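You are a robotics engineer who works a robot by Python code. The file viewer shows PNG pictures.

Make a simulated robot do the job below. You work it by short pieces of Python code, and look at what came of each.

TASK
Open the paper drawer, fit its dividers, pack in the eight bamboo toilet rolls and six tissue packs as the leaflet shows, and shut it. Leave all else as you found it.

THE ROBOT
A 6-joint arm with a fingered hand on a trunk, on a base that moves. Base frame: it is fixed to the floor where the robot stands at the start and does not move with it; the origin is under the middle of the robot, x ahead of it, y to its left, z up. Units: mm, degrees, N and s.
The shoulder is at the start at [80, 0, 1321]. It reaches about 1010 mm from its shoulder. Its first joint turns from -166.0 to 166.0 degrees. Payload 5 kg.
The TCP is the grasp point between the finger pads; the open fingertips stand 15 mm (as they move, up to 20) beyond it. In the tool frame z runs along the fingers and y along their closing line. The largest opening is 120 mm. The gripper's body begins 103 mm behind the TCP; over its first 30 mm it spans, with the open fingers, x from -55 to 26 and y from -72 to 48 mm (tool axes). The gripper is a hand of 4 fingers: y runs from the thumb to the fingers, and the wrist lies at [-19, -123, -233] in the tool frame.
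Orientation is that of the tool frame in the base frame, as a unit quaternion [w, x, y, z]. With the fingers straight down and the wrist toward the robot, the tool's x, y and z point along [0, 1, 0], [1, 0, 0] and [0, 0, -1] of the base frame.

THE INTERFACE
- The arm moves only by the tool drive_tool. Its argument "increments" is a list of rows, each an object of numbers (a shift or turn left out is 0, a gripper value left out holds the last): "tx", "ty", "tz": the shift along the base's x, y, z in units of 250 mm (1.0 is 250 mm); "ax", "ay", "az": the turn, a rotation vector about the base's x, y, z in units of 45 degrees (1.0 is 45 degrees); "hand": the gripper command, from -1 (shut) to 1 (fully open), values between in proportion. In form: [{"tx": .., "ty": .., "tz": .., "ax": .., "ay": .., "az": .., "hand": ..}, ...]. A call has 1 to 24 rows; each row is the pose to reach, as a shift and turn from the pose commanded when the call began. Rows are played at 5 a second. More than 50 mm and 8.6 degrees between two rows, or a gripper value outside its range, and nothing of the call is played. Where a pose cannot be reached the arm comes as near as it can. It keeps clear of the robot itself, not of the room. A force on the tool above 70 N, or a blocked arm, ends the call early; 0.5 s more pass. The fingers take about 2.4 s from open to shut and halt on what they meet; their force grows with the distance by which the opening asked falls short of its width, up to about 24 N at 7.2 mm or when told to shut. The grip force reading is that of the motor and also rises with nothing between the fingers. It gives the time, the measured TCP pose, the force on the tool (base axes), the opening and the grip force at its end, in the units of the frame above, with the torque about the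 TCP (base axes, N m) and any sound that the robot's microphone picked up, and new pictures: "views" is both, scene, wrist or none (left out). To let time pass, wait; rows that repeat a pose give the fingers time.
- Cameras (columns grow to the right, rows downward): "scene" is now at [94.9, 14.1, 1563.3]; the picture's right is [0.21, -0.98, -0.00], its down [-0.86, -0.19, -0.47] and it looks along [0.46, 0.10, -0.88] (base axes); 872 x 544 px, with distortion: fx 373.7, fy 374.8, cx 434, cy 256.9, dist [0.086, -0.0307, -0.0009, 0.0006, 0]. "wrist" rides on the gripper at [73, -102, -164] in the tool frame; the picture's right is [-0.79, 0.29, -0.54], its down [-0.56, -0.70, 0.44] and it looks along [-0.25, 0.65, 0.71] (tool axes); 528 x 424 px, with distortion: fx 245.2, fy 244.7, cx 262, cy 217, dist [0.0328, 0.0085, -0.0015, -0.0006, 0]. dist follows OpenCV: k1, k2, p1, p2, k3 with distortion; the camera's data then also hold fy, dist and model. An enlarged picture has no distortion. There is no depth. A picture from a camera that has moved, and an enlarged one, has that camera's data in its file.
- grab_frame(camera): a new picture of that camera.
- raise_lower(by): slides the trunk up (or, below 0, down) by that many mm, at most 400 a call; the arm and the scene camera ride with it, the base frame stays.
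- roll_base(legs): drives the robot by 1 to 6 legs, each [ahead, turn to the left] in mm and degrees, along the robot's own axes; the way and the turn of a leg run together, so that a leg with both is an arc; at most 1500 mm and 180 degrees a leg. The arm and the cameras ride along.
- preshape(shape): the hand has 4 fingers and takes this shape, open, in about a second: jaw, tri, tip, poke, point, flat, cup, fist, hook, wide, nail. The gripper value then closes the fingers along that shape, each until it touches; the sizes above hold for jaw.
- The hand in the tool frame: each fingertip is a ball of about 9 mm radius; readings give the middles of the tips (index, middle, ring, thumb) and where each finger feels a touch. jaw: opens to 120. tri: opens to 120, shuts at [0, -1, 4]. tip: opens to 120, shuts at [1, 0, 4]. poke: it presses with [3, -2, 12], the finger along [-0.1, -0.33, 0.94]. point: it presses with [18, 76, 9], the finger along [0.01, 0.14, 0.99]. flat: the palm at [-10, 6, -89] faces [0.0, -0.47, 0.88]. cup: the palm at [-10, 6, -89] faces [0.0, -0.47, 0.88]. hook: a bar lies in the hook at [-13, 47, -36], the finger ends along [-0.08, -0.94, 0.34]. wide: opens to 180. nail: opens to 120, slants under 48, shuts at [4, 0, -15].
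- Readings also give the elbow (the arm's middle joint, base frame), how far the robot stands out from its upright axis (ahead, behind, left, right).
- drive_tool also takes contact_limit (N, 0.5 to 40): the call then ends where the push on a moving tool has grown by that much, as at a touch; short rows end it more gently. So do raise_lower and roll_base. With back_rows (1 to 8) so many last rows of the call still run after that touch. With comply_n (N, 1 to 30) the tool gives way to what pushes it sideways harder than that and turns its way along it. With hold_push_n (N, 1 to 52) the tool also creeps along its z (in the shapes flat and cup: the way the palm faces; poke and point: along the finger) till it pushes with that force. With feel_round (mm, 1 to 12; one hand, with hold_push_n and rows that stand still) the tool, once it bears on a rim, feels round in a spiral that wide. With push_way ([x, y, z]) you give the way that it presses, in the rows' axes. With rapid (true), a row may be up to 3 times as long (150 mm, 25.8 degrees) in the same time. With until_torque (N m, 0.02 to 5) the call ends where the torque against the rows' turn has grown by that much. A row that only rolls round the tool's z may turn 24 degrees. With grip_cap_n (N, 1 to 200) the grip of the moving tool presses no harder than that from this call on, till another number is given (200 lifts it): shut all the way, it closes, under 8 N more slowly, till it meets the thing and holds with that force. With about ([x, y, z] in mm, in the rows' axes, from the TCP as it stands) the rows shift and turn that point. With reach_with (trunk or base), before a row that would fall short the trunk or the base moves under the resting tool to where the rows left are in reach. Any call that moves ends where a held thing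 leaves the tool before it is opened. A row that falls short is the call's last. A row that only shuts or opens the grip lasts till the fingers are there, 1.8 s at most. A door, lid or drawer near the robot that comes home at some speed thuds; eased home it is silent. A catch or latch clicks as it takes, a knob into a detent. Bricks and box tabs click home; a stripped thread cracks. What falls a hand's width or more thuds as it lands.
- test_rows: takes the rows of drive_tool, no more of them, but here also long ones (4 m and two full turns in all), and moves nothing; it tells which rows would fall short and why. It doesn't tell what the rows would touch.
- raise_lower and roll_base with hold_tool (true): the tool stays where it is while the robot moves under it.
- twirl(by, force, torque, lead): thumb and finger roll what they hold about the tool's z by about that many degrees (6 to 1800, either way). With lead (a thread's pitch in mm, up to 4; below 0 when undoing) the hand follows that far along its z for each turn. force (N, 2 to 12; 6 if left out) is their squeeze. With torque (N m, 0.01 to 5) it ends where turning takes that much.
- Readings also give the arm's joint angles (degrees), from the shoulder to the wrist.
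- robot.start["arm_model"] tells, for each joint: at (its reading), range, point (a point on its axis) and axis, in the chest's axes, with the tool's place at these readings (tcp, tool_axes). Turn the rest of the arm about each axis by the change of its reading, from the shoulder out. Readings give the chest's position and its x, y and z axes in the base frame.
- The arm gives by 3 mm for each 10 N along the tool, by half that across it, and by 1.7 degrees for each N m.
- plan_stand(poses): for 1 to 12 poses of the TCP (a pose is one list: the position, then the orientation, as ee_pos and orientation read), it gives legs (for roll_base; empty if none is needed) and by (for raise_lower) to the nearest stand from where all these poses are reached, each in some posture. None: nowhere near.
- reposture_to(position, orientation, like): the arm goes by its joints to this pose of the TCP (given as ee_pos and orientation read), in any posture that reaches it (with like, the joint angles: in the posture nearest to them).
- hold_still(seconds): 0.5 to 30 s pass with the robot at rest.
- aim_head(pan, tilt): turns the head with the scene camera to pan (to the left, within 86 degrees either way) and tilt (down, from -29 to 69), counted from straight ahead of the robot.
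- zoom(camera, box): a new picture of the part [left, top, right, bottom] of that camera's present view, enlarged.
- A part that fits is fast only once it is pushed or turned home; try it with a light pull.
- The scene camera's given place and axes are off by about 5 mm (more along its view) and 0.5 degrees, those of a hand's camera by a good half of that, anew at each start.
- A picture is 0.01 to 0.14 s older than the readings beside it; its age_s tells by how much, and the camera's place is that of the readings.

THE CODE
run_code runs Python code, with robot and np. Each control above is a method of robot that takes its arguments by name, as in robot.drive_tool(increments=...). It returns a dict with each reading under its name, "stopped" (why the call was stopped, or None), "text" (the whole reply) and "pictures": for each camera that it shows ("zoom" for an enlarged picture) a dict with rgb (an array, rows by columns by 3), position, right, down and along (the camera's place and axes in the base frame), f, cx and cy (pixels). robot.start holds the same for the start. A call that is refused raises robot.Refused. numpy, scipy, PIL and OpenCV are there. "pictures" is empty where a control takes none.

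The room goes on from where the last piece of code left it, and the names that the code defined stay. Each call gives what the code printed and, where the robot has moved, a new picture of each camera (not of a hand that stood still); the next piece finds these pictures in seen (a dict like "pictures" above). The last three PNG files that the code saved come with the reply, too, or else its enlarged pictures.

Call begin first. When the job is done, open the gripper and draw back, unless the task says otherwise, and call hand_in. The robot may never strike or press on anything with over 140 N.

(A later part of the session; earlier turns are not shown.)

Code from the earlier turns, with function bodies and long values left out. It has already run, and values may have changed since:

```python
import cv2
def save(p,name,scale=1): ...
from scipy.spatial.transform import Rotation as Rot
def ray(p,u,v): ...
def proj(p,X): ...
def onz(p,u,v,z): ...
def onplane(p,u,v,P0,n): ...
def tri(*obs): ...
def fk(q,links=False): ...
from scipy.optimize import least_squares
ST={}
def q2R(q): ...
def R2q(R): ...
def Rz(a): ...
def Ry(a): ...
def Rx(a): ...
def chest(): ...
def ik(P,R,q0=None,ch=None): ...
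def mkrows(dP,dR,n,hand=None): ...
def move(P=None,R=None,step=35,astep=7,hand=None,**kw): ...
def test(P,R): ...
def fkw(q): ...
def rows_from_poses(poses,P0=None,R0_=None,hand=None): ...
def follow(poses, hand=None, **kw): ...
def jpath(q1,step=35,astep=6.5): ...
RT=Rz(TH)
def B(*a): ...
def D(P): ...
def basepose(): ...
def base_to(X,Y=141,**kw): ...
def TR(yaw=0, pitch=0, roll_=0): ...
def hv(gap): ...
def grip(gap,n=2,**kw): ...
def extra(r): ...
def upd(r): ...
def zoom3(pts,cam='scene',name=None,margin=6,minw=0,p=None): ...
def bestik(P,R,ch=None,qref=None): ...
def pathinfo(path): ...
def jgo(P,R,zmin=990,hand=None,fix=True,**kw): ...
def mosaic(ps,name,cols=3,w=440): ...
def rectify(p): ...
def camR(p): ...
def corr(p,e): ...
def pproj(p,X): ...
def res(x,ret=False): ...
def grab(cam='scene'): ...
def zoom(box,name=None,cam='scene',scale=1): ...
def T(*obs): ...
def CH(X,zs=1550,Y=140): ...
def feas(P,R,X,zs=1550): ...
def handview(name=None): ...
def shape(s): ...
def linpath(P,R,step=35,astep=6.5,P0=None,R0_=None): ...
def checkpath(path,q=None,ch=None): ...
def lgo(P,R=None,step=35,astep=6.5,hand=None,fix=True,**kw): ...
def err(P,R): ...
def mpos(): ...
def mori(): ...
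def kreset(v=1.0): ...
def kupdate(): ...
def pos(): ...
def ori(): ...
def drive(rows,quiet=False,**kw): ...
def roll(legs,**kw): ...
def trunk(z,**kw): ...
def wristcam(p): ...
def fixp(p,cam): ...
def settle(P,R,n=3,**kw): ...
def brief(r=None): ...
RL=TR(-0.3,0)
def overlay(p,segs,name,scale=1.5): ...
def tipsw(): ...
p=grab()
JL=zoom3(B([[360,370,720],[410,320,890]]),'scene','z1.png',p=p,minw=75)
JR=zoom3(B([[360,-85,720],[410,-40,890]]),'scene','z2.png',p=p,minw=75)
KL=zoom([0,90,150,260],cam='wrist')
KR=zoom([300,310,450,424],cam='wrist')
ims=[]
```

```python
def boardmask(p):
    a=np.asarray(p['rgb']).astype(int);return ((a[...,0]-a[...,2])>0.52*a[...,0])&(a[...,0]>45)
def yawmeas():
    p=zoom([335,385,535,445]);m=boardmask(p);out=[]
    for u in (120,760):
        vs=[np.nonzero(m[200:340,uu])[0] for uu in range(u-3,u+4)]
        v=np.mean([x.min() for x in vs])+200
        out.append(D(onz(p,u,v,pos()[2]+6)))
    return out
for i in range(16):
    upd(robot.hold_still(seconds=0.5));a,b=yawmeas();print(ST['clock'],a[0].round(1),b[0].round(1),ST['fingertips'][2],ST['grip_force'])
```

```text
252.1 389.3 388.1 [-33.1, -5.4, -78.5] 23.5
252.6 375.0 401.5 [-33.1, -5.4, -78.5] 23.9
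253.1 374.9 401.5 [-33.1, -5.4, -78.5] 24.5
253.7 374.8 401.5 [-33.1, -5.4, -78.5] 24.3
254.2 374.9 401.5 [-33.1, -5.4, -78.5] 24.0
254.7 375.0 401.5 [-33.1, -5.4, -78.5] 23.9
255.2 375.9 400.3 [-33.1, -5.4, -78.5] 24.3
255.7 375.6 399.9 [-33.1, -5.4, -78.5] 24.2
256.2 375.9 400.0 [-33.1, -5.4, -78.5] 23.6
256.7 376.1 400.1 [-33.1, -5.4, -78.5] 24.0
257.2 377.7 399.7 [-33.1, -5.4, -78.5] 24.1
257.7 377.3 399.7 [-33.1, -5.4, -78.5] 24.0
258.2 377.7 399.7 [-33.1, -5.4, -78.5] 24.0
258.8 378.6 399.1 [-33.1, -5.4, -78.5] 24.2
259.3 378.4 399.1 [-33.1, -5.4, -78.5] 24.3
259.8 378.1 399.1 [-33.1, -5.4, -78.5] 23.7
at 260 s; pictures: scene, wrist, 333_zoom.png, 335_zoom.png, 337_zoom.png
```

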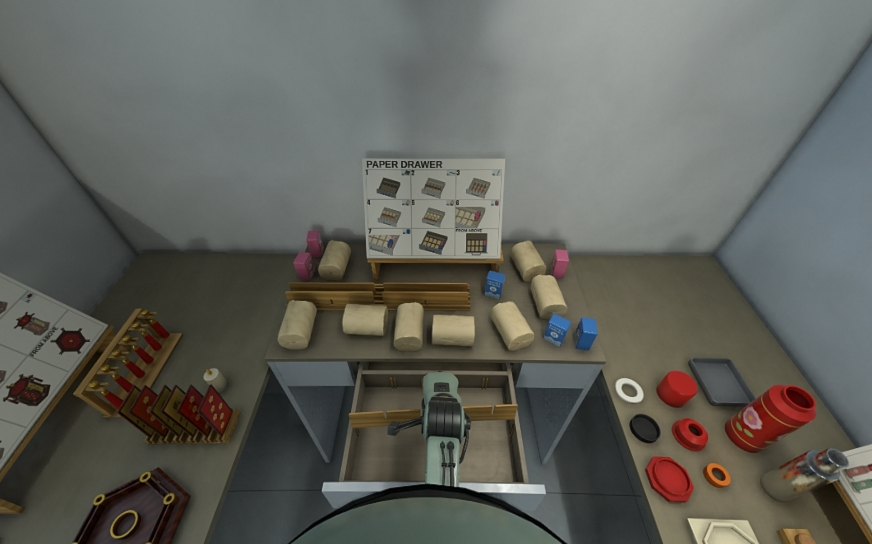

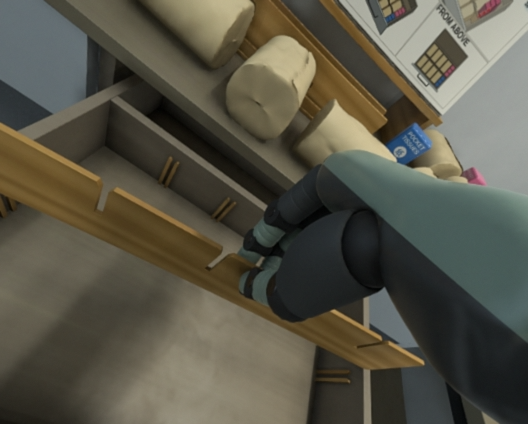

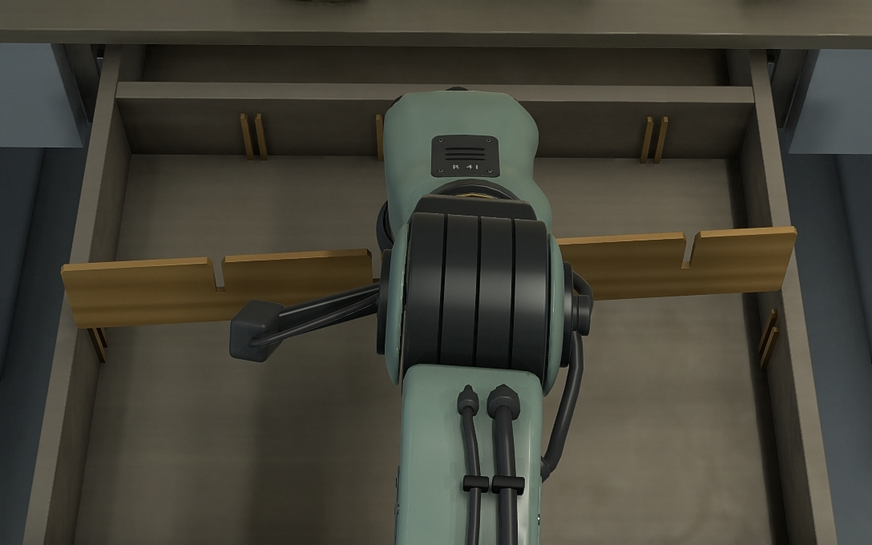

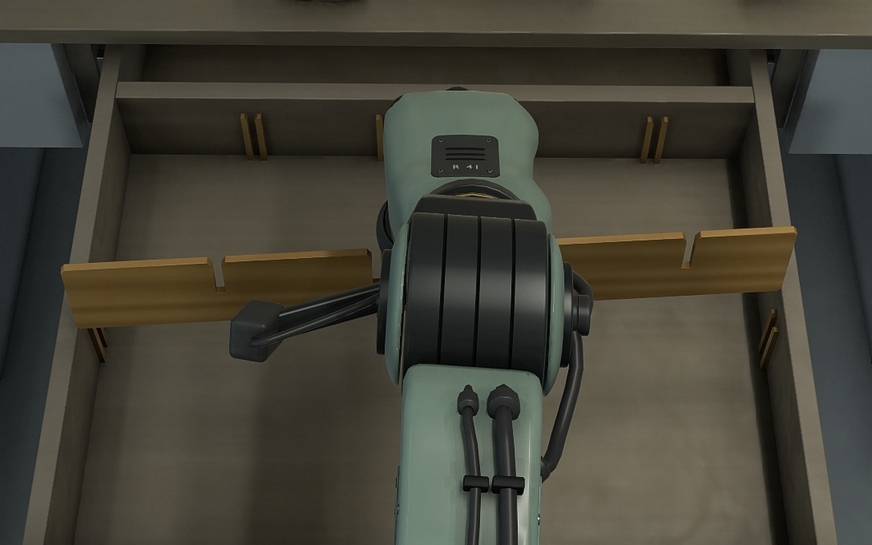

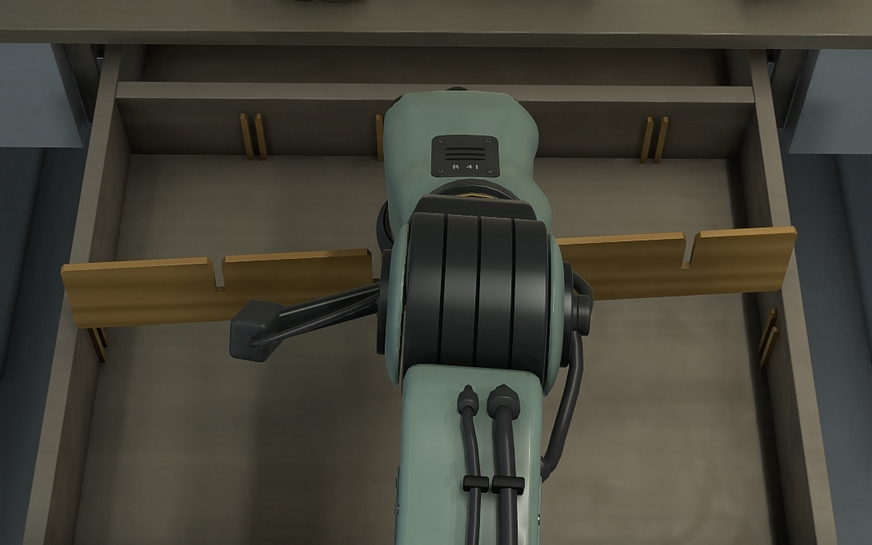

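```python
def log(n,dt=0.5):
    out=[]
    for i in range(n):
        upd(robot.hold_still(seconds=dt));a,b=yawmeas();out.append((ST['clock'],round(a[0],1),round(b[0],1),ST['grip_force']))
    print(' | '.join('%.1f %.1f %.1f %.0f'%o for o in out))
log(20,1.0)
drive([dict(hand=-1.)]*2,grip_cap_n=14);brief();print(ST['fingertips'],ST.get('touch'))
log(20,1.0)
save(grab('wrist'),'z1.png')
```

```text
260.8 378.1 399.1 24 | 261.8 378.6 399.1 23 | 262.8 378.4 399.1 24 | 263.8 383.6 392.6 24 | 264.8 383.7 392.2 24 | 265.8 383.2 393.0 24 | 266.8 382.9 392.7 24 | 267.8 381.8 395.0 24 | 268.8 382.3 394.6 24 | 269.8 381.9 394.6 24 | 270.8 382.1 395.1 24 | 271.8 381.6 395.1 24 | 272.8 382.1 395.1 24 | 273.8 382.3 394.6 24 | 274.8 382.3 394.3 24 | 275.8 382.3 394.6 24 | 276.8 378.8 399.6 24 | 277.8 378.6 399.7 24 | 278.8 377.9 399.6 24 | 279.8 383.4 393.9 24
t 280.6 cmd [386.1 141.9 876.8] meas [386.5 141.6 876.3] F [ 0.5  0.1 -0.2] T [0.0, 0.0, -0.03] gap 0.0 gf 15.2 q [3, -10, 0, 101, 2, -54, -3]
[[9.8, 7.0, 4.3], [-11.6, 7.6, 4.5], [-33.1, -5.4, -78.5], [-0.1, -10.5, 2.9]] [[9.8, 1.4, 3.7], [-11.8, 2.4, 4.4], None, [-1.0, -3.4, 3.5]]
281.6 375.8 401.3 14 | 282.6 375.6 401.8 14 | 283.6 375.5 401.5 14 | 284.6 375.5 400.7 14 | 285.6 375.5 400.7 13 | 286.6 375.5 400.7 14 | 287.6 375.7 400.7 13 | 288.6 375.5 400.7 14 | 289.6 380.1 397.4 14 | 290.6 380.1 397.4 14 | 291.6 380.6 397.4 14 | 292.6 381.1 397.4 14 | 293.6 381.7 395.1 14 | 294.6 382.8 393.0 14 | 295.6 382.8 393.2 14 | 296.6 382.8 393.3 14 | 297.6 382.8 393.2 14 | 298.6 382.8 393.2 14 | 299.6 382.8 393.2 14 | 300.6 382.8 393.2 14
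at 301 s; pictures: scene, wrist, z1.png
```

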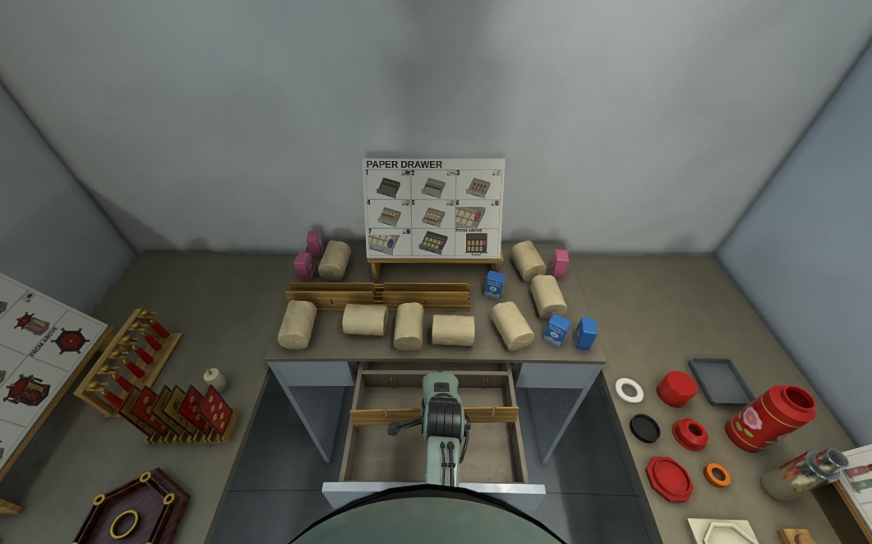

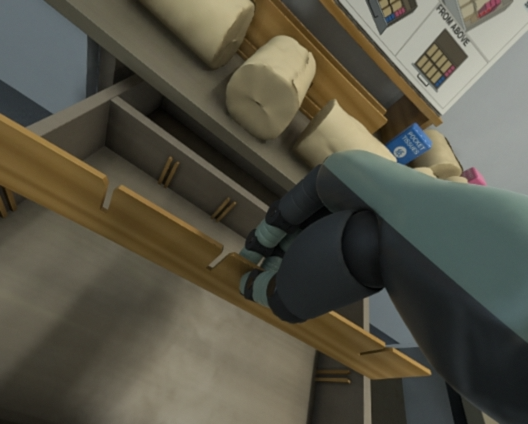

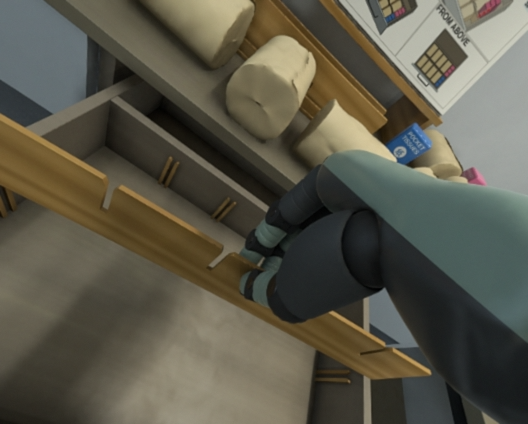

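```python
def m2(u,v,k=1.5,off=0): return ((u-off+0.5)/k-0.5,(v+0.5)/k-0.5)
R_=lambda u,v:(KR,*m2(u,v,1.5,792))
L_=lambda u,v:(KL,*m2(u,v,1.5))
print('board TR near (end, below chamfer)',T((JR,489,126),R_(1468,309)))
print('board BR near (bottom, before chamfer)',T((JR,452,247),R_(1166,346)))
print('slot4 bottom R near',T((JR,265,198),R_(1112,232)))
print('guide R far tip',T((JR,436,287),R_(1058,345)))
print('guide R near tip',T((JR,439,327),R_(1054,401)))
print('slot1 bottom',T((JL,690,260),L_(375,459)),T((JL,709,259),L_(403,475)))
print('guide L near rib foot',T((JL,450,405),L_(58,476)),'far',T((JL,457,372),L_(90,454)))
print('wall R inner top edge',D(onz(JR,476,420,806)),D(onz(JR,418,10,806)),D(onz(KR,*m2(1130,500,1.5,792),806)))
print('wall L inner top edge',D(onz(JL,376,470,806)),D(onz(JL,445,30,806)),D(onz(KL,*m2(300,113),806)))
print('board L',D(onz(JL,366,217,879.5)),D(onz(JL,409,334,817)))
```

```text
board TR near (end, below chamfer) ([395.9, -66.1, 884.4], 0.8)
board BR near (bottom, before chamfer) ([389.9, -65.0, 817.7], 0.3)
slot4 bottom R near ([389.4, -8.2, 850.9], 0.1)
guide R far tip ([390.5, -64.9, 787.4], 0.0)
guide R near tip ([378.6, -64.0, 787.9], 0.2)
slot1 bottom ([377.1, 266.7, 842.5], 0.2) ([379.5, 262.1, 837.4], 0.2)
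guide L near rib foot ([381.9, 351.3, 722.3], 0.1) far ([390.5, 350.1, 724.4], 0.4)
wall R inner top edge [346.6 -67.1 806. ] [465.7 -67.5 806. ] [361.4 -68.3 806. ]
wall L inner top edge [333.8 352.9 806. ] [460.6 352.5 806. ] [466.5 351.8 806. ]
board L [373.  350.3 879.5] [366.4 347.1 817. ]
at 301 s; pictures: none, as the robot has not moved
```

```python
from scipy.ndimage import map_coordinates,gaussian_filter
def orange(p):
    a=np.asarray(p['rgb']).astype(float);a=gaussian_filter(a,(0.7,0.7,0))
    return (a[...,0]-a[...,2])/(a[...,0]+a[...,1]+a[...,2]+20)
def sil_samples(C,R,half,cam,step=6,skip=None,margin=7):
    out=[];lc=R.T@(cam-C)
    for ax in range(3):
        o=[i for i in range(3) if i!=ax]
        if half[ax]<margin: continue
        for s0 in(-1,1):
            for s1 in(-1,1):
                f0=s0*lc[o[0]]>half[o[0]];f1=s1*lc[o[1]]>half[o[1]]
                if f0==f1: continue
                for t in np.arange(-half[ax]+margin,half[ax]-margin+.1,step if half[ax]>50 else step/2):
                    x=np.zeros(3);x[ax]=t;x[o[0]]=s0*half[o[0]];x[o[1]]=s1*half[o[1]]
                    if skip and skip(x): continue
                    out.append((x,ax))
    return out
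def fitbox(ps,C,R,half,feat=orange,thr=0.2,skip=None,rng=(14,7,4,2.5),prior=None,draw=None,free=()):
    C=np.array(C,float);R=R.copy();half=np.array(half,float);Fs=[feat(p) for p in ps]
    for rg in rng:
        obs=[]
        for pi,(p,F) in enumerate(zip(ps,Fs)):
            sm=sil_samples(C,R,half,p['position'],skip=skip)
            xs=np.array([x for x,a in sm]);ds=np.eye(3)[[a for x,a in sm]]
            X=C+xs@R.T;uv=proj(p,X);uv2=proj(p,X+ds@R.T);t=uv2-uv;t/=np.linalg.norm(t,axis=1)[:,None];n=np.stack([-t[:,1],t[:,0]],1)
            inner=xs*ds;uc=proj(p,C+inner@R.T);n*=np.sign(((uv-uc)*n).sum(1))[:,None]
            mmpx=np.linalg.norm(X-p['position'],axis=1)/p['f']
            H,Wd=F.shape
            for i in range(len(xs)):
                if not(3<uv[i,0]<Wd-4 and 3<uv[i,1]<H-4) or (X[i]-p['position'])@p['along']<20: continue
                k=rg/mmpx[i]+1.5;ss=np.arange(-k,k,0.25);pts=uv[i]+ss[:,None]*n[i]
                f=map_coordinates(F,[pts[:,1],pts[:,0]],order=1,mode='nearest')
                cr=np.nonzero((f[:-1]>thr)&(f[1:]<=thr))[0]
                if len(cr)==0: continue
                j=cr[np.argmin(np.abs(ss[cr]))]
                a,b=f[max(0,j-10)],f[min(len(f)-1,j+11)]
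                mid=(a+b)/2;w=np.arange(max(0,j-8),min(len(f)-1,j+8));cc=w[(f[w]>mid)&(f[w+1]<=mid)]
                if len(cc): j=cc[0]
                obs.append((pi,xs[i]/half,pts[j]+0.125*n[i],n[i],mmpx[i]))
        PI=np.array([o[0] for o in obs]);XS=np.array([o[1] for o in obs]);UV=np.array([o[2] for o in obs]);N=np.array([o[3] for o in obs]);K=np.array([o[4] for o in obs])
        def rs(x):
            Rr=Rot.from_rotvec(np.radians(x[3:6])).as_matrix()@R;h=half.copy()
            for k_,a in enumerate(free): h[a]+=x[6+k_]
            X=C+x[:3]+(XS*h)@Rr.T;r=np.zeros(len(obs))
            for pi,p in enumerate(ps):
                m=PI==pi
                if m.any(): r[m]=((np.atleast_2d(proj(p,X[m]))-UV[m])*N[m]).sum(1)*K[m]
            return np.r_[r,x*0.01]
        s=least_squares(rs,np.zeros(6+len(free)),loss='cauchy',f_scale=max(0.4,rg/5))
        C=C+s.x[:3];R=Rot.from_rotvec(np.radians(s.x[3:6])).as_matrix()@R
        for k_,a in enumerate(free): half[a]+=s.x[6+k_]
    r=s.fun[:len(obs)]
    info=[(int((PI==i).sum()),round(float(np.median(np.abs(r[PI==i]))),2) if (PI==i).any() else None) for i in range(len(ps))]
    if draw:
        ims=[]
        for pi,p in enumerate(ps):
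            im=np.ascontiguousarray(np.asarray(p['rgb']).astype(np.uint8)).copy()
            for x,a in sil_samples(C,R,half,p['position'],step=4,margin=2.5):
                u=proj(p,C+R@x)
                if np.abs(u).max()<3000: cv2.circle(im,tuple(np.round(u*16).astype(int).tolist()),14,(0,255,0),-1,cv2.LINE_AA,4)
            ims.append(im)
        mosaic(ims,draw,2,800)
    return C,R,half,info
move(pos()+[0,0,15],RL,step=5)
upd(robot.hold_still(seconds=1))
def boardviews():
    return [zoom([335,385,535,460]),zoom([0,90,260,300],cam='wrist'),zoom([270,260,460,424],cam='wrist')]
ps=boardviews()
skipL=lambda x: x[2]>0 and min(abs(208.5-x[1]-s) for s in (87,177,267,357))<8
C,R,h,info=fitbox(ps,pos()+[0,0,-27],RT@Rz(2),[2,208.5,33],skip=skipL,draw='z1.png',free=(1,2))
print(D(C),Rot.from_matrix(RT.T@R).as_euler('xyz',degrees=True).round(2),h,info,D(pos()))
```

```text
[383.6 142.3 863.4] [-0.8  4.5  1. ] [  2.  208.5  35. ] [(112, 0.16), (57, 0.2), (62, 0.12)] [386.1 142.  891.9]
at 303 s; pictures: scene, wrist, z1.png
```

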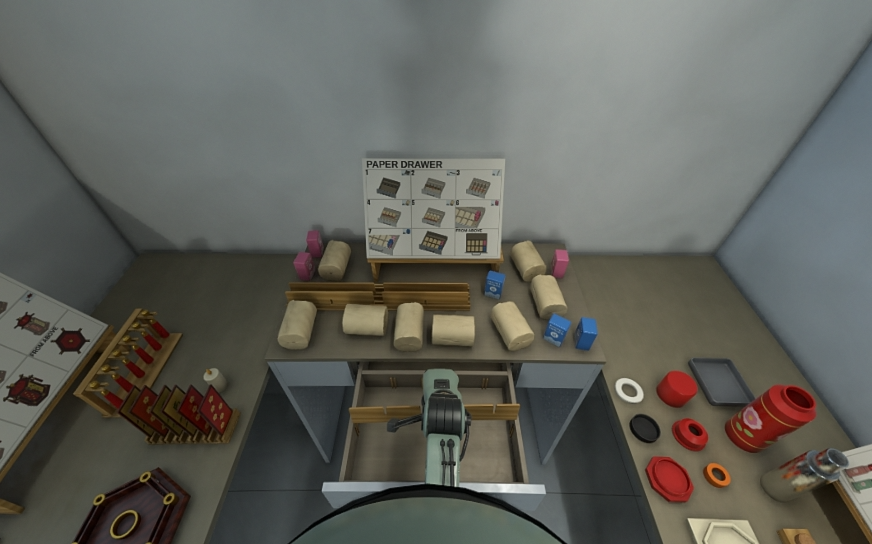

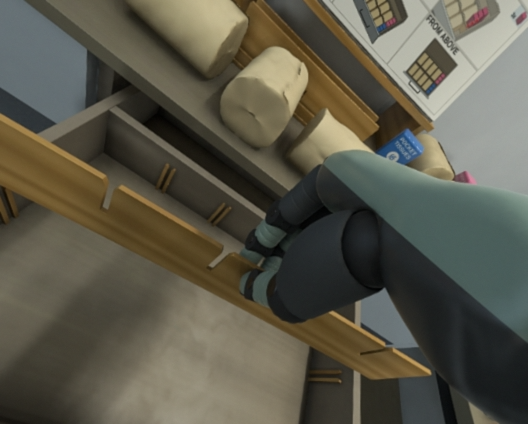

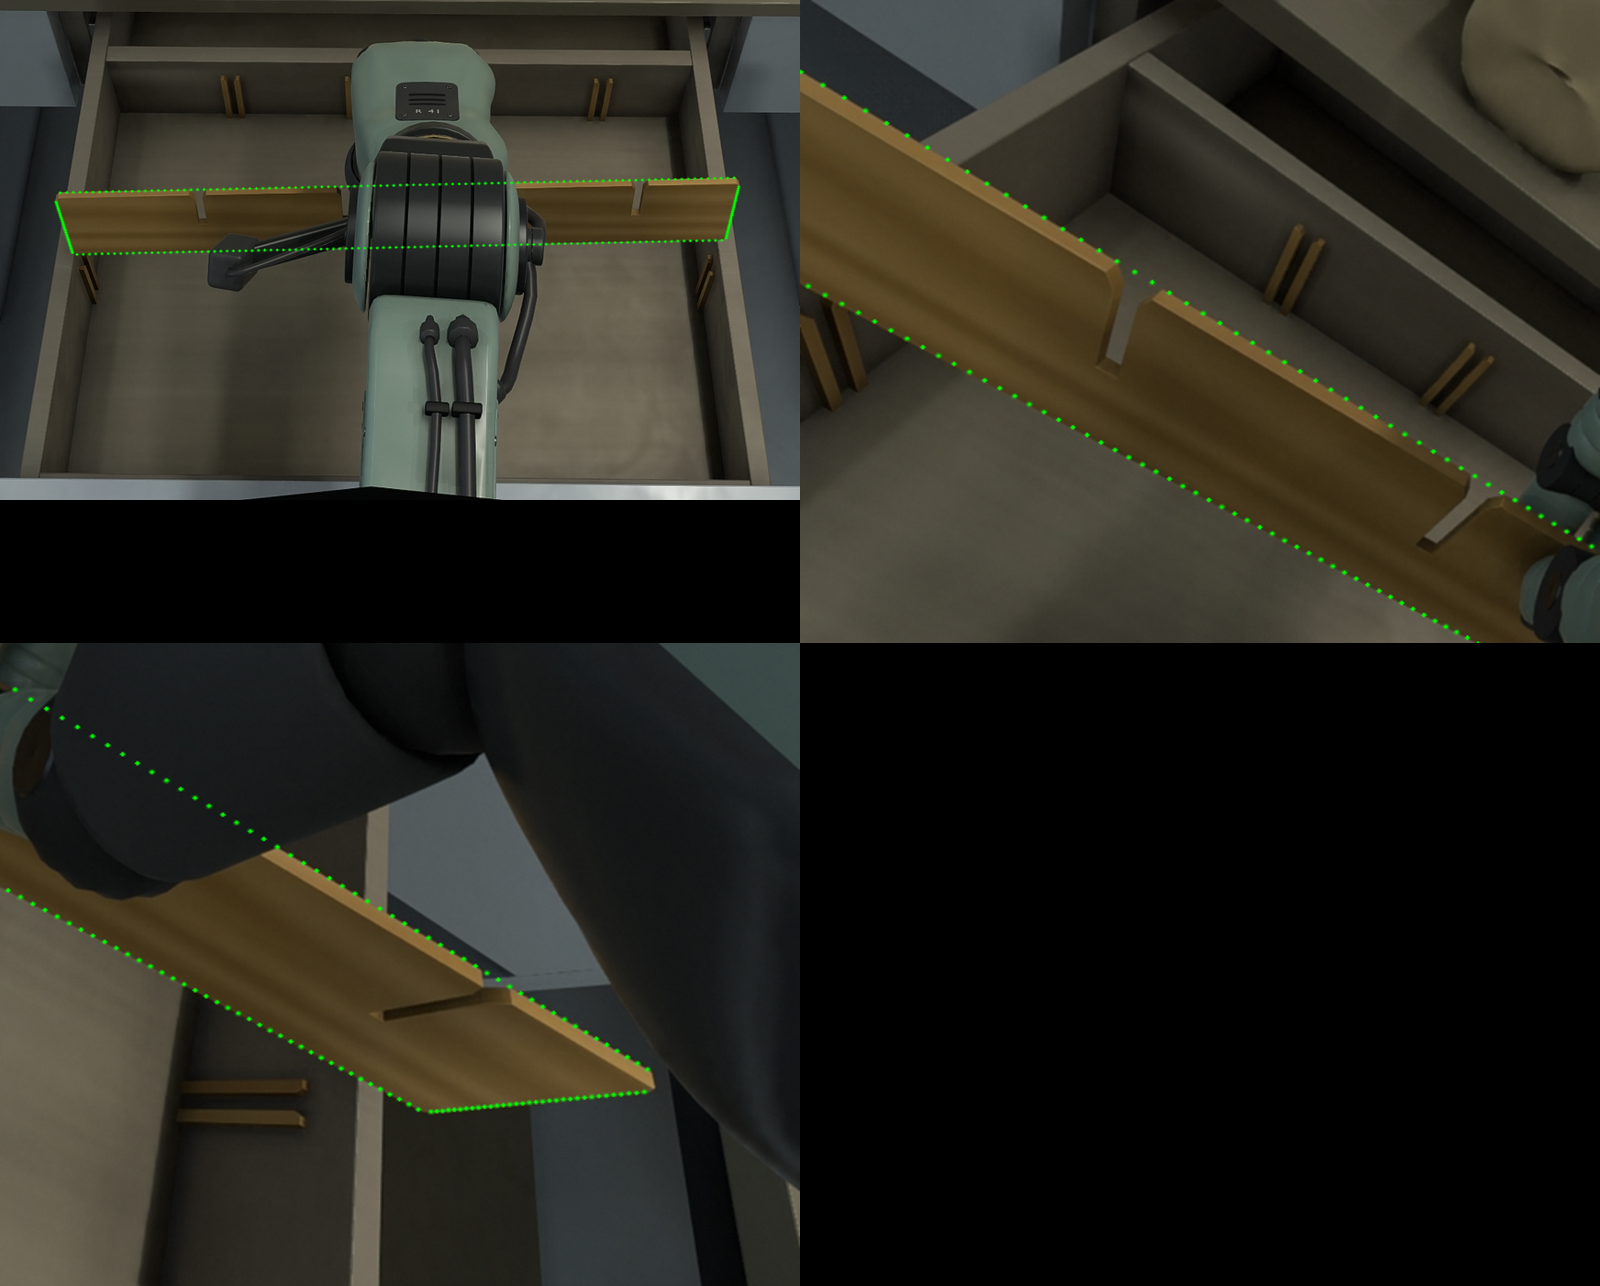

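```python
p=grab()
JL=zoom3(B([[375,352,727],[395,345,790]]),'scene',None,p=p,minw=50)
JR=zoom3(B([[375,-67,727],[395,-60,790]]),'scene',None,p=p,minw=50)
mosaic([JL,JR],'z2.png',1,872)
HL=np.array([2,208.5,35.])
REL=(ori().T@(C-pos()),ori().T@R)
def measure(views,half,skip,draw=None,rng=(14,7,4,2.5)):
    global REL
    C,R,h,info=fitbox(views,pos()+ori()@REL[0],ori()@REL[1],half,skip=skip,draw=draw,rng=rng)
    REL=(ori().T@(C-pos()),ori().T@R)
    return C,R,info
def toolfor(C,R):
    Rt=R@REL[1].T;return C-Rt@REL[0],Rt
def showL(C,R,info):
    l=D(C+R@[0,208.5,-35]);r=D(C+R@[0,-208.5,-35])
    print('t',ST['clock'],'botL',l,'botR',r,'rpy',Rot.from_matrix(RT.T@R).as_euler('xyz',degrees=True),info)
    return l,r
Pt,Rt=toolfor(B(385.2,142.5,815+35),RT)
lgo(Pt,Rt,step=5,astep=2,fix=False);brief()
C,R,info=measure(boardviews(),HL,skipL,'z1.png');showL(C,R,info)
```

```text
t 303.6 cmd [385.4 141.8 878.6] meas [384.9 141.9 878.4] F [-0.   0.2 -1. ] T [-0.02, -0.03, 0.03] gap 0.0 gf 13.8 q [4, -12, 0, 102, 3, -48, -3]
t 303.6 botL [386.  349.2 810.2] botR [384.7 -67.6 821. ] rpy [-1.5 -0.6 -0.2] [(131, 0.12), (59, 0.1), (64, 0.2)]
at 304 s; pictures: scene, wrist, z2.png, z1.png
```

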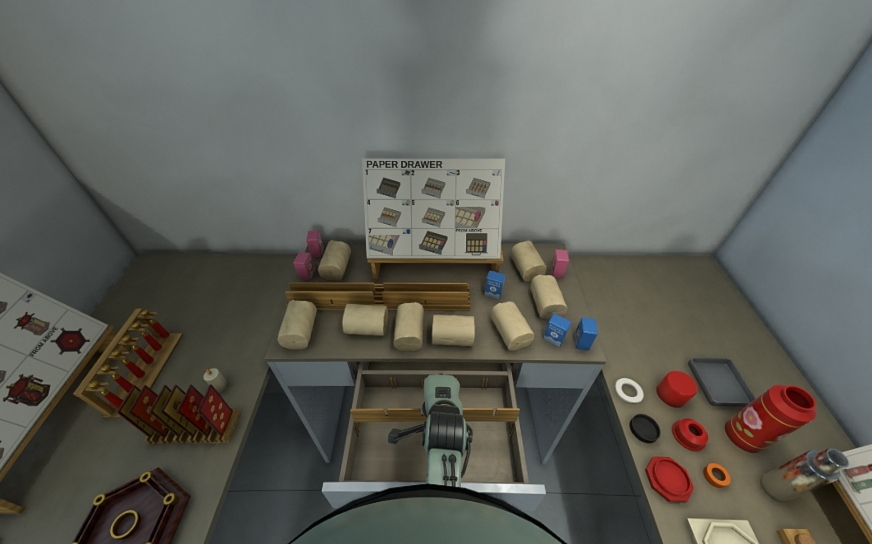

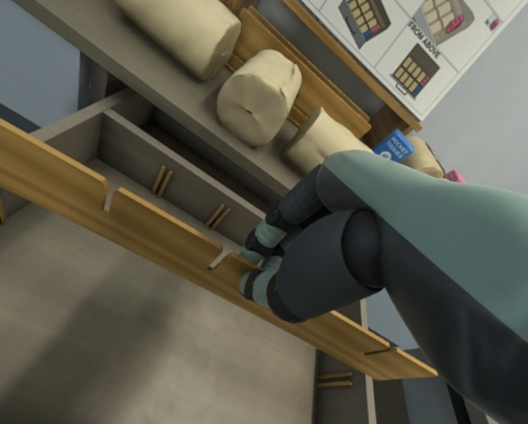

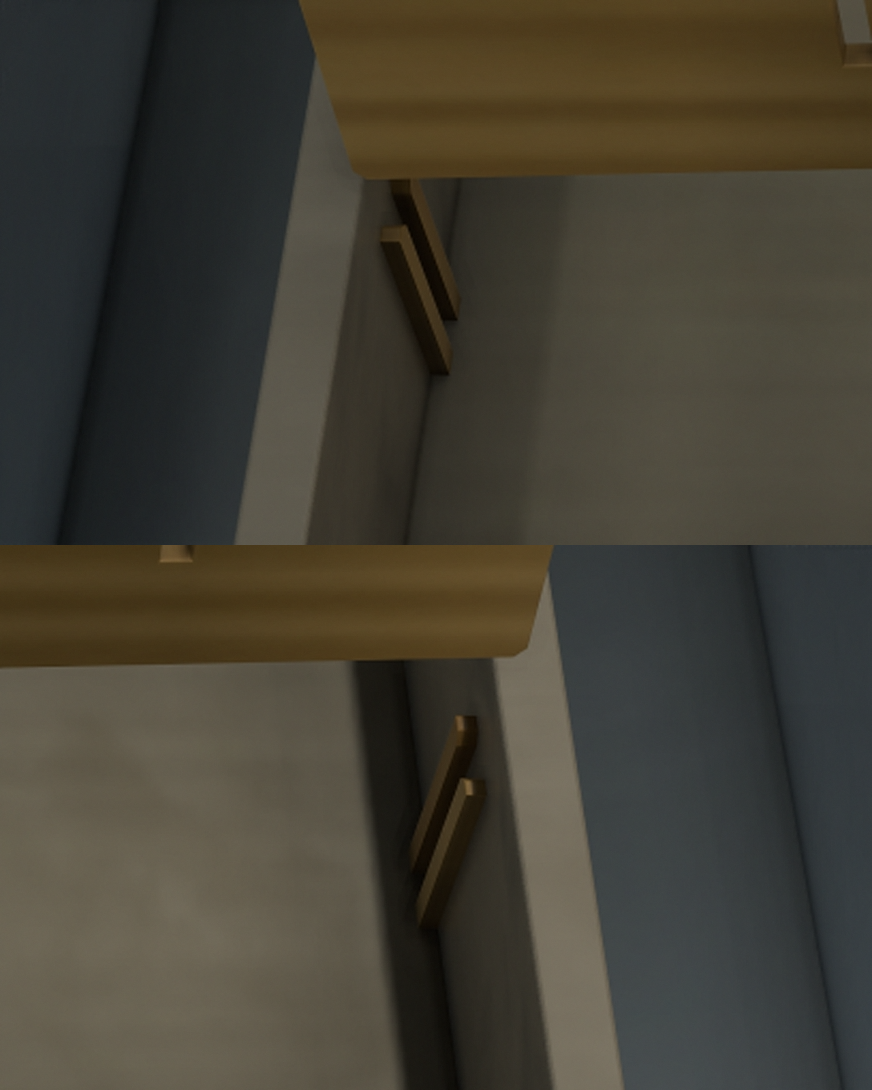

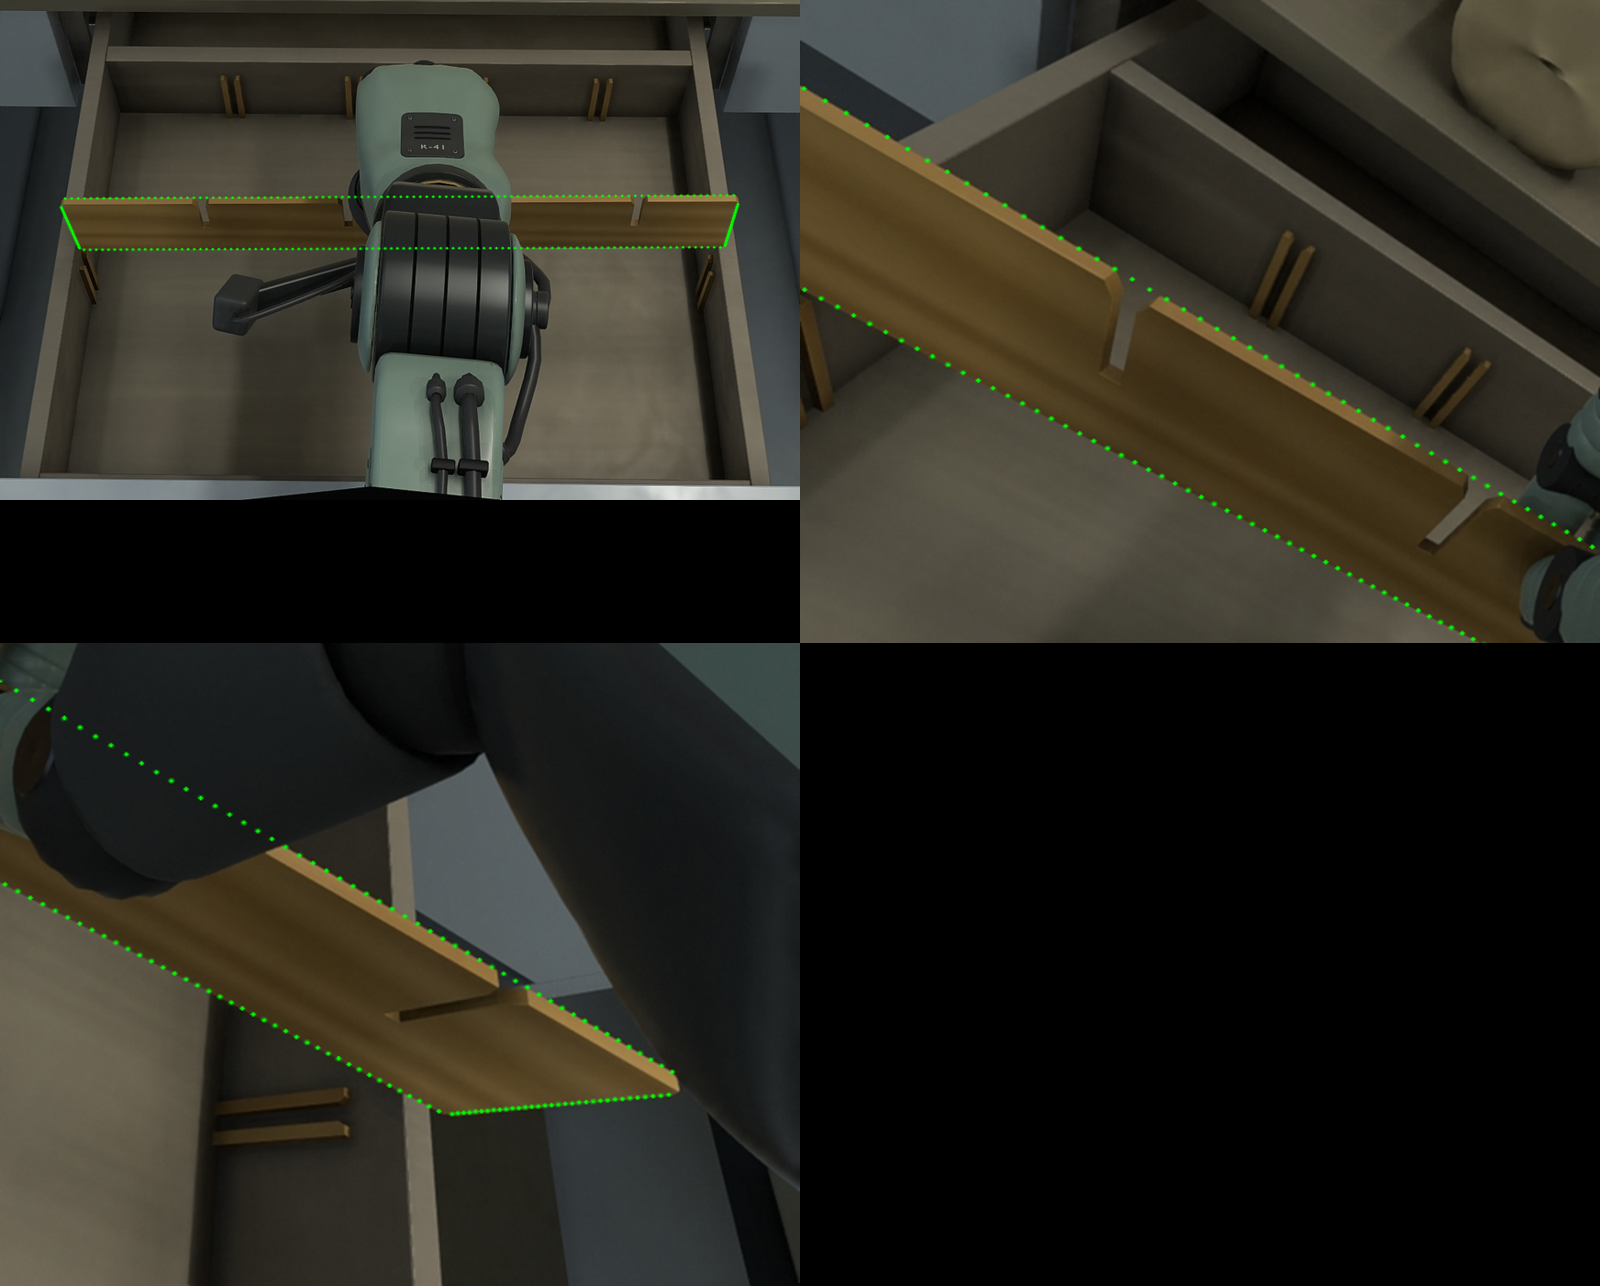

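```python
print('L near tip',D(onz(JL,394,231,787.5)),'R far',D(onz(JR,465,719-545,787.5)),'R near',D(onz(JR,472,784-545,787.5)))
print('L feet near/far (front edge)',D(onz(JL,440,375,726.5)),D(onz(JL,450,320,726.5)),'R near foot',D(onz(JR,428,928-545,726.5)))
for i in range(3):
    upd(robot.hold_still(seconds=0.7))
    C,R,info=measure(boardviews(),HL,skipL);showL(C,R,info)
```

```text
L near tip [381.7 350.7 787.5] R far [390.4 -64.6 787.5] R near [379.5 -64.2 787.5]
L feet near/far (front edge) [380.4 351.3 726.5] [389.9 350.9 726.5] R near foot [378.2 -64.9 726.5]
t 304.3 botL [387.2 349.6 808.4] botR [384.5 -67.2 821.2] rpy [-1.8 -0.5 -0.4] [(131, 0.28), (59, 0.21), (62, 0.22)]
t 305.0 botL [387.3 349.6 808.2] botR [384.5 -67.1 821.3] rpy [-1.8 -0.5 -0.4] [(131, 0.29), (59, 0.24), (63, 0.17)]
t 305.7 botL [387.2 349.6 808.4] botR [384.5 -67.2 821.2] rpy [-1.8 -0.5 -0.4] [(131, 0.28), (59, 0.21), (63, 0.18)]
at 306 s; pictures: scene, wrist, 445_zoom.png, 446_zoom.png, 447_zoom.png
```

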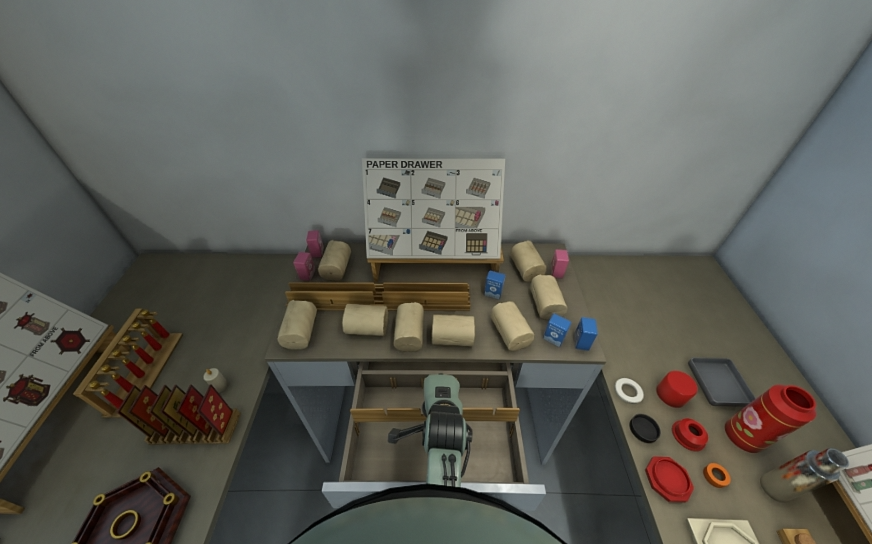

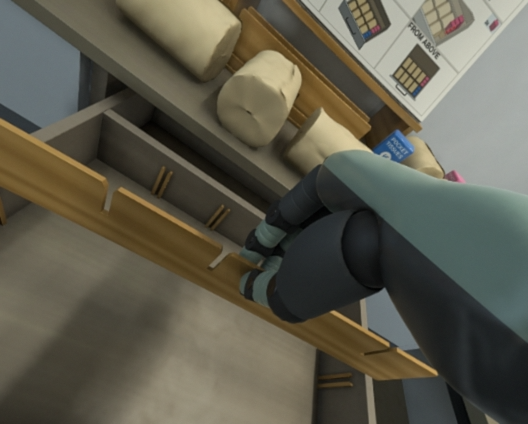

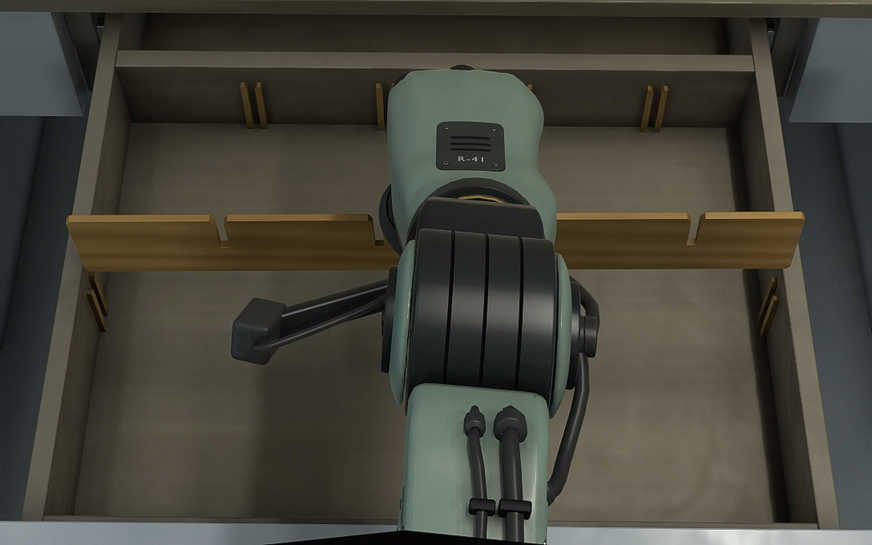

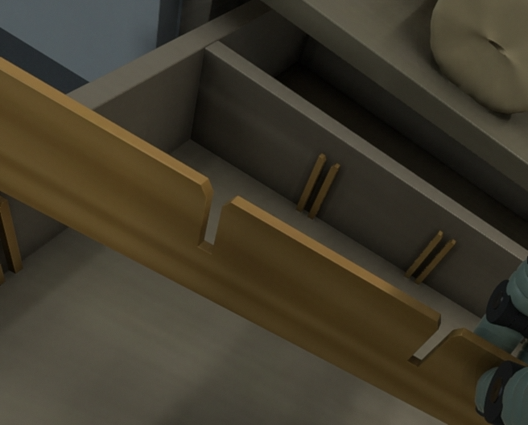

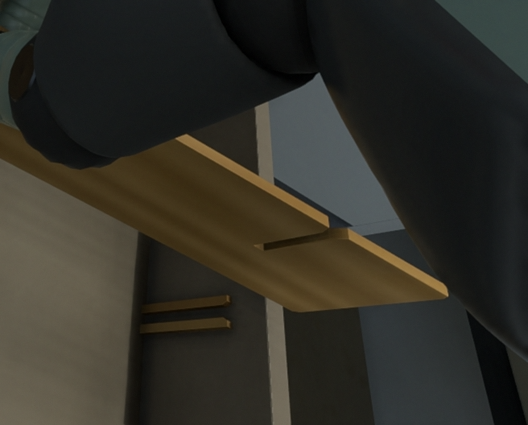

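```python
RG=RT@Rz(-0.27)
def boardto(zb,X=386.0,Y=142.5,Rb=None,**kw):
    Rb=RG if Rb is None else Rb
    Pt,Rt=toolfor(B(X,Y,zb+35),Rb)
    return follow(linpath(Pt,Rt,kw.pop('step',3),0.7),**kw)
boardto(813);upd(robot.hold_still(seconds=0.5))
C,R,info=measure(boardviews(),HL,skipL,rng=(10,5,2.5));l,r_=showL(C,R,info)
if abs(l[1]+r_[1]-285)<3 and abs(l[2]-r_[2])<6:
    boardto(796,contact_limit=2.5);brief();upd(robot.hold_still(seconds=0.5))
    C,R,info=measure(boardviews(),HL,skipL,'z1.png',rng=(10,5,2.5));showL(C,R,info)
```

```text
t 307.1 botL [385.2 351.1 814.5] botR [387.2 -65.8 809.8] rpy [0.6 0.5 0.3] [(130, 0.28), (59, 0.18), (62, 0.27)]
  >> stopped in row 6: the force on the tool changed by as much as was aske []
t 309.0 cmd [385.9 140.9 864.5] meas [385.9 140.9 864.5] F [-0.1  0.5 -0.5] T [0.01, 0.0, -0.03] gap 0.0 gf 14.1 q [5, -12, 0, 99, 4, -46, -4]
t 309.5 botL [385.  351.2 802.1] botR [385.9 -65.8 801. ] rpy [ 0.2 -0.2  0.1] [(132, 0.12), (57, 0.15), (61, 0.24)]
at 310 s; pictures: scene, wrist, z1.png
```

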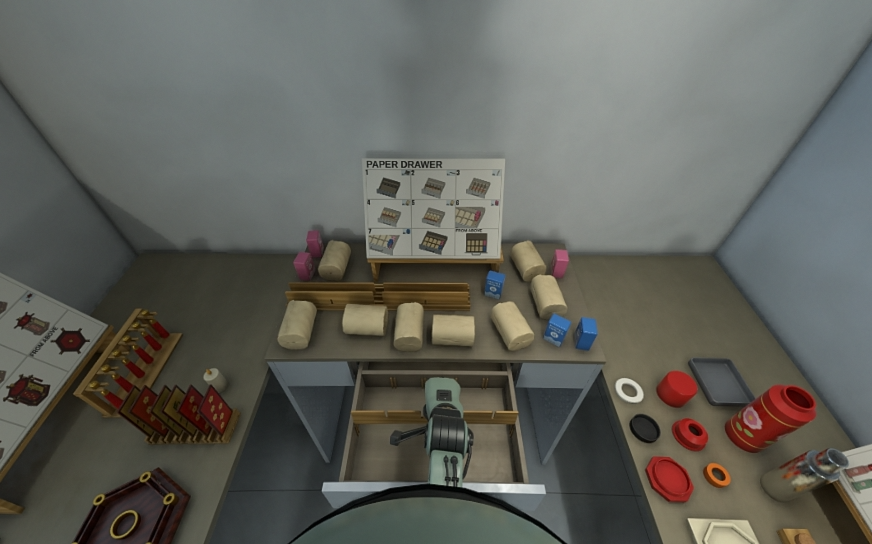

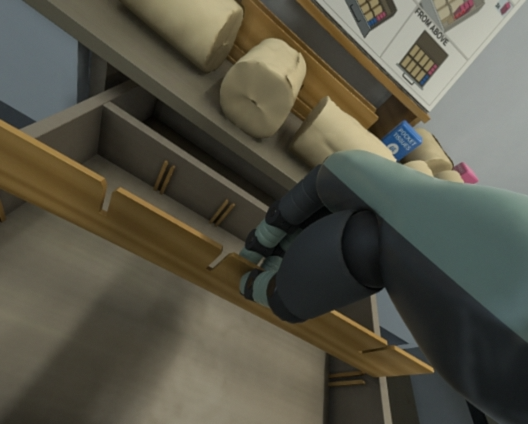

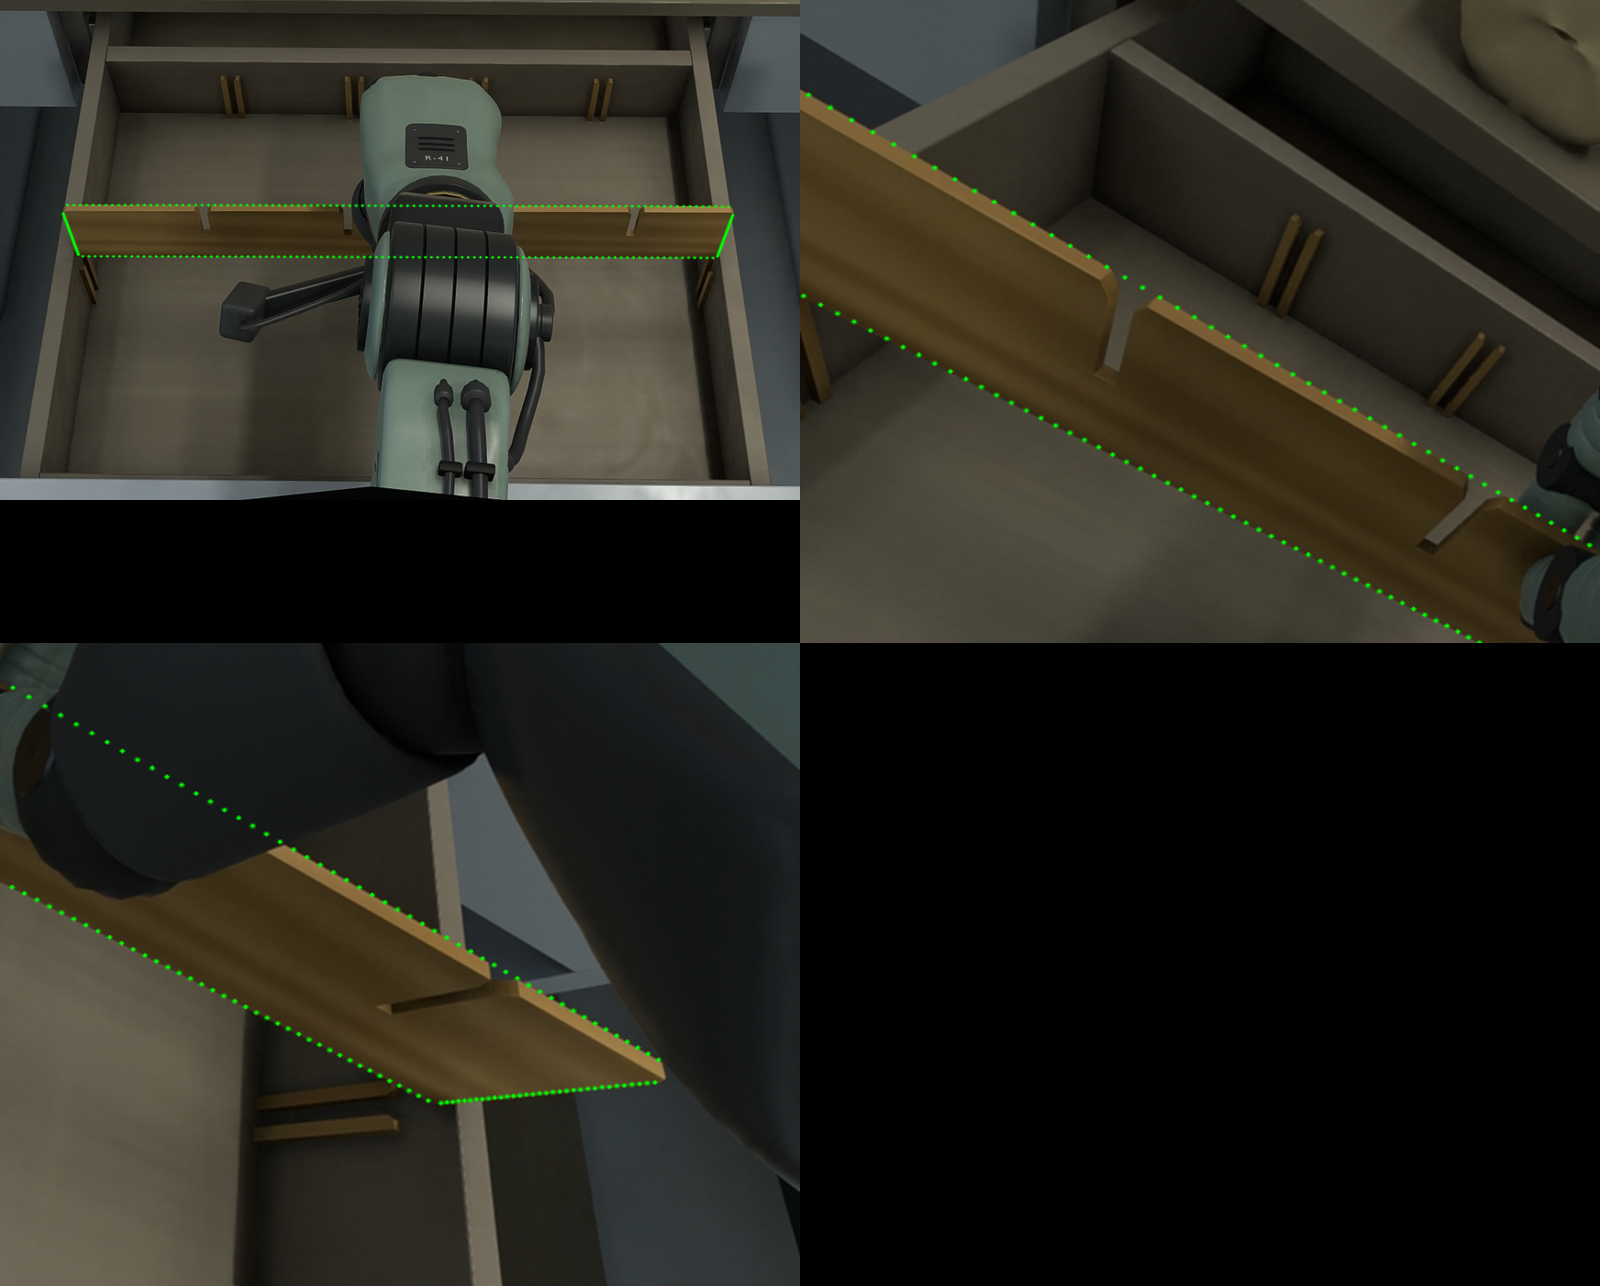

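```python
boardto(791,Y=142.6,contact_limit=3);brief();upd(robot.hold_still(seconds=0.5))
C,R,info=measure(boardviews(),HL,skipL,rng=(8,4,2.5));l,r_=showL(C,R,info)
if abs(l[0]-387)<2 and abs(r_[0]-385)<2:
    r=move(pos()+[0,0,-16],ori(),step=3,contact_limit=4);brief();upd(robot.hold_still(seconds=0.5))
    C,R,info=measure(boardviews(),HL,skipL,rng=(8,4,2.5));l,r_=showL(C,R,info)
p=grab()
JL=zoom3(B([[375,352,727],[395,345,790]]),'scene',None,p=p,minw=50)
JR=zoom3(B([[375,-67,727],[395,-60,790]]),'scene',None,p=p,minw=50)
KR=zoom([300,330,420,424],cam='wrist')
mosaic([JL,JR,KR],'z2.png',2,700)
```

```text
>> stopped in row 3: the force on the tool changed by as much as was aske []
t 310.7 cmd [385.5 140.4 860.9] meas [385.5 140.4 860.9] F [ 0.5  1.4 -0.8] T [-0.02, 0.04, 0.02] gap 0.0 gf 13.8 q [5, -11, 0, 98, 4, -46, -4]
t 311.2 botL [387.1 351.3 795.3] botR [384.3 -65.7 798.2] rpy [-0.4  0.1 -0.4] [(132, 0.29), (59, 0.26), (61, 0.28)]
  >> stopped in row 5: the force on the tool changed by as much as was aske []
t 312.8 cmd [387.  142.7 852.1] meas [387.  142.7 852.1] F [-0.1  2.7  0.1] T [0.02, 0.03, 0.02] gap 0.0 gf 13.7 q [4, -11, 0, 96, 4, -44, -4]
t 313.3 botL [387.9 350.8 784. ] botR [386.2 -66.1 794.8] rpy [-1.5 -0.6 -0.2] [(133, 0.23), (58, 0.15), (61, 0.3)]
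at 313 s; pictures: scene, wrist, z2.png
```

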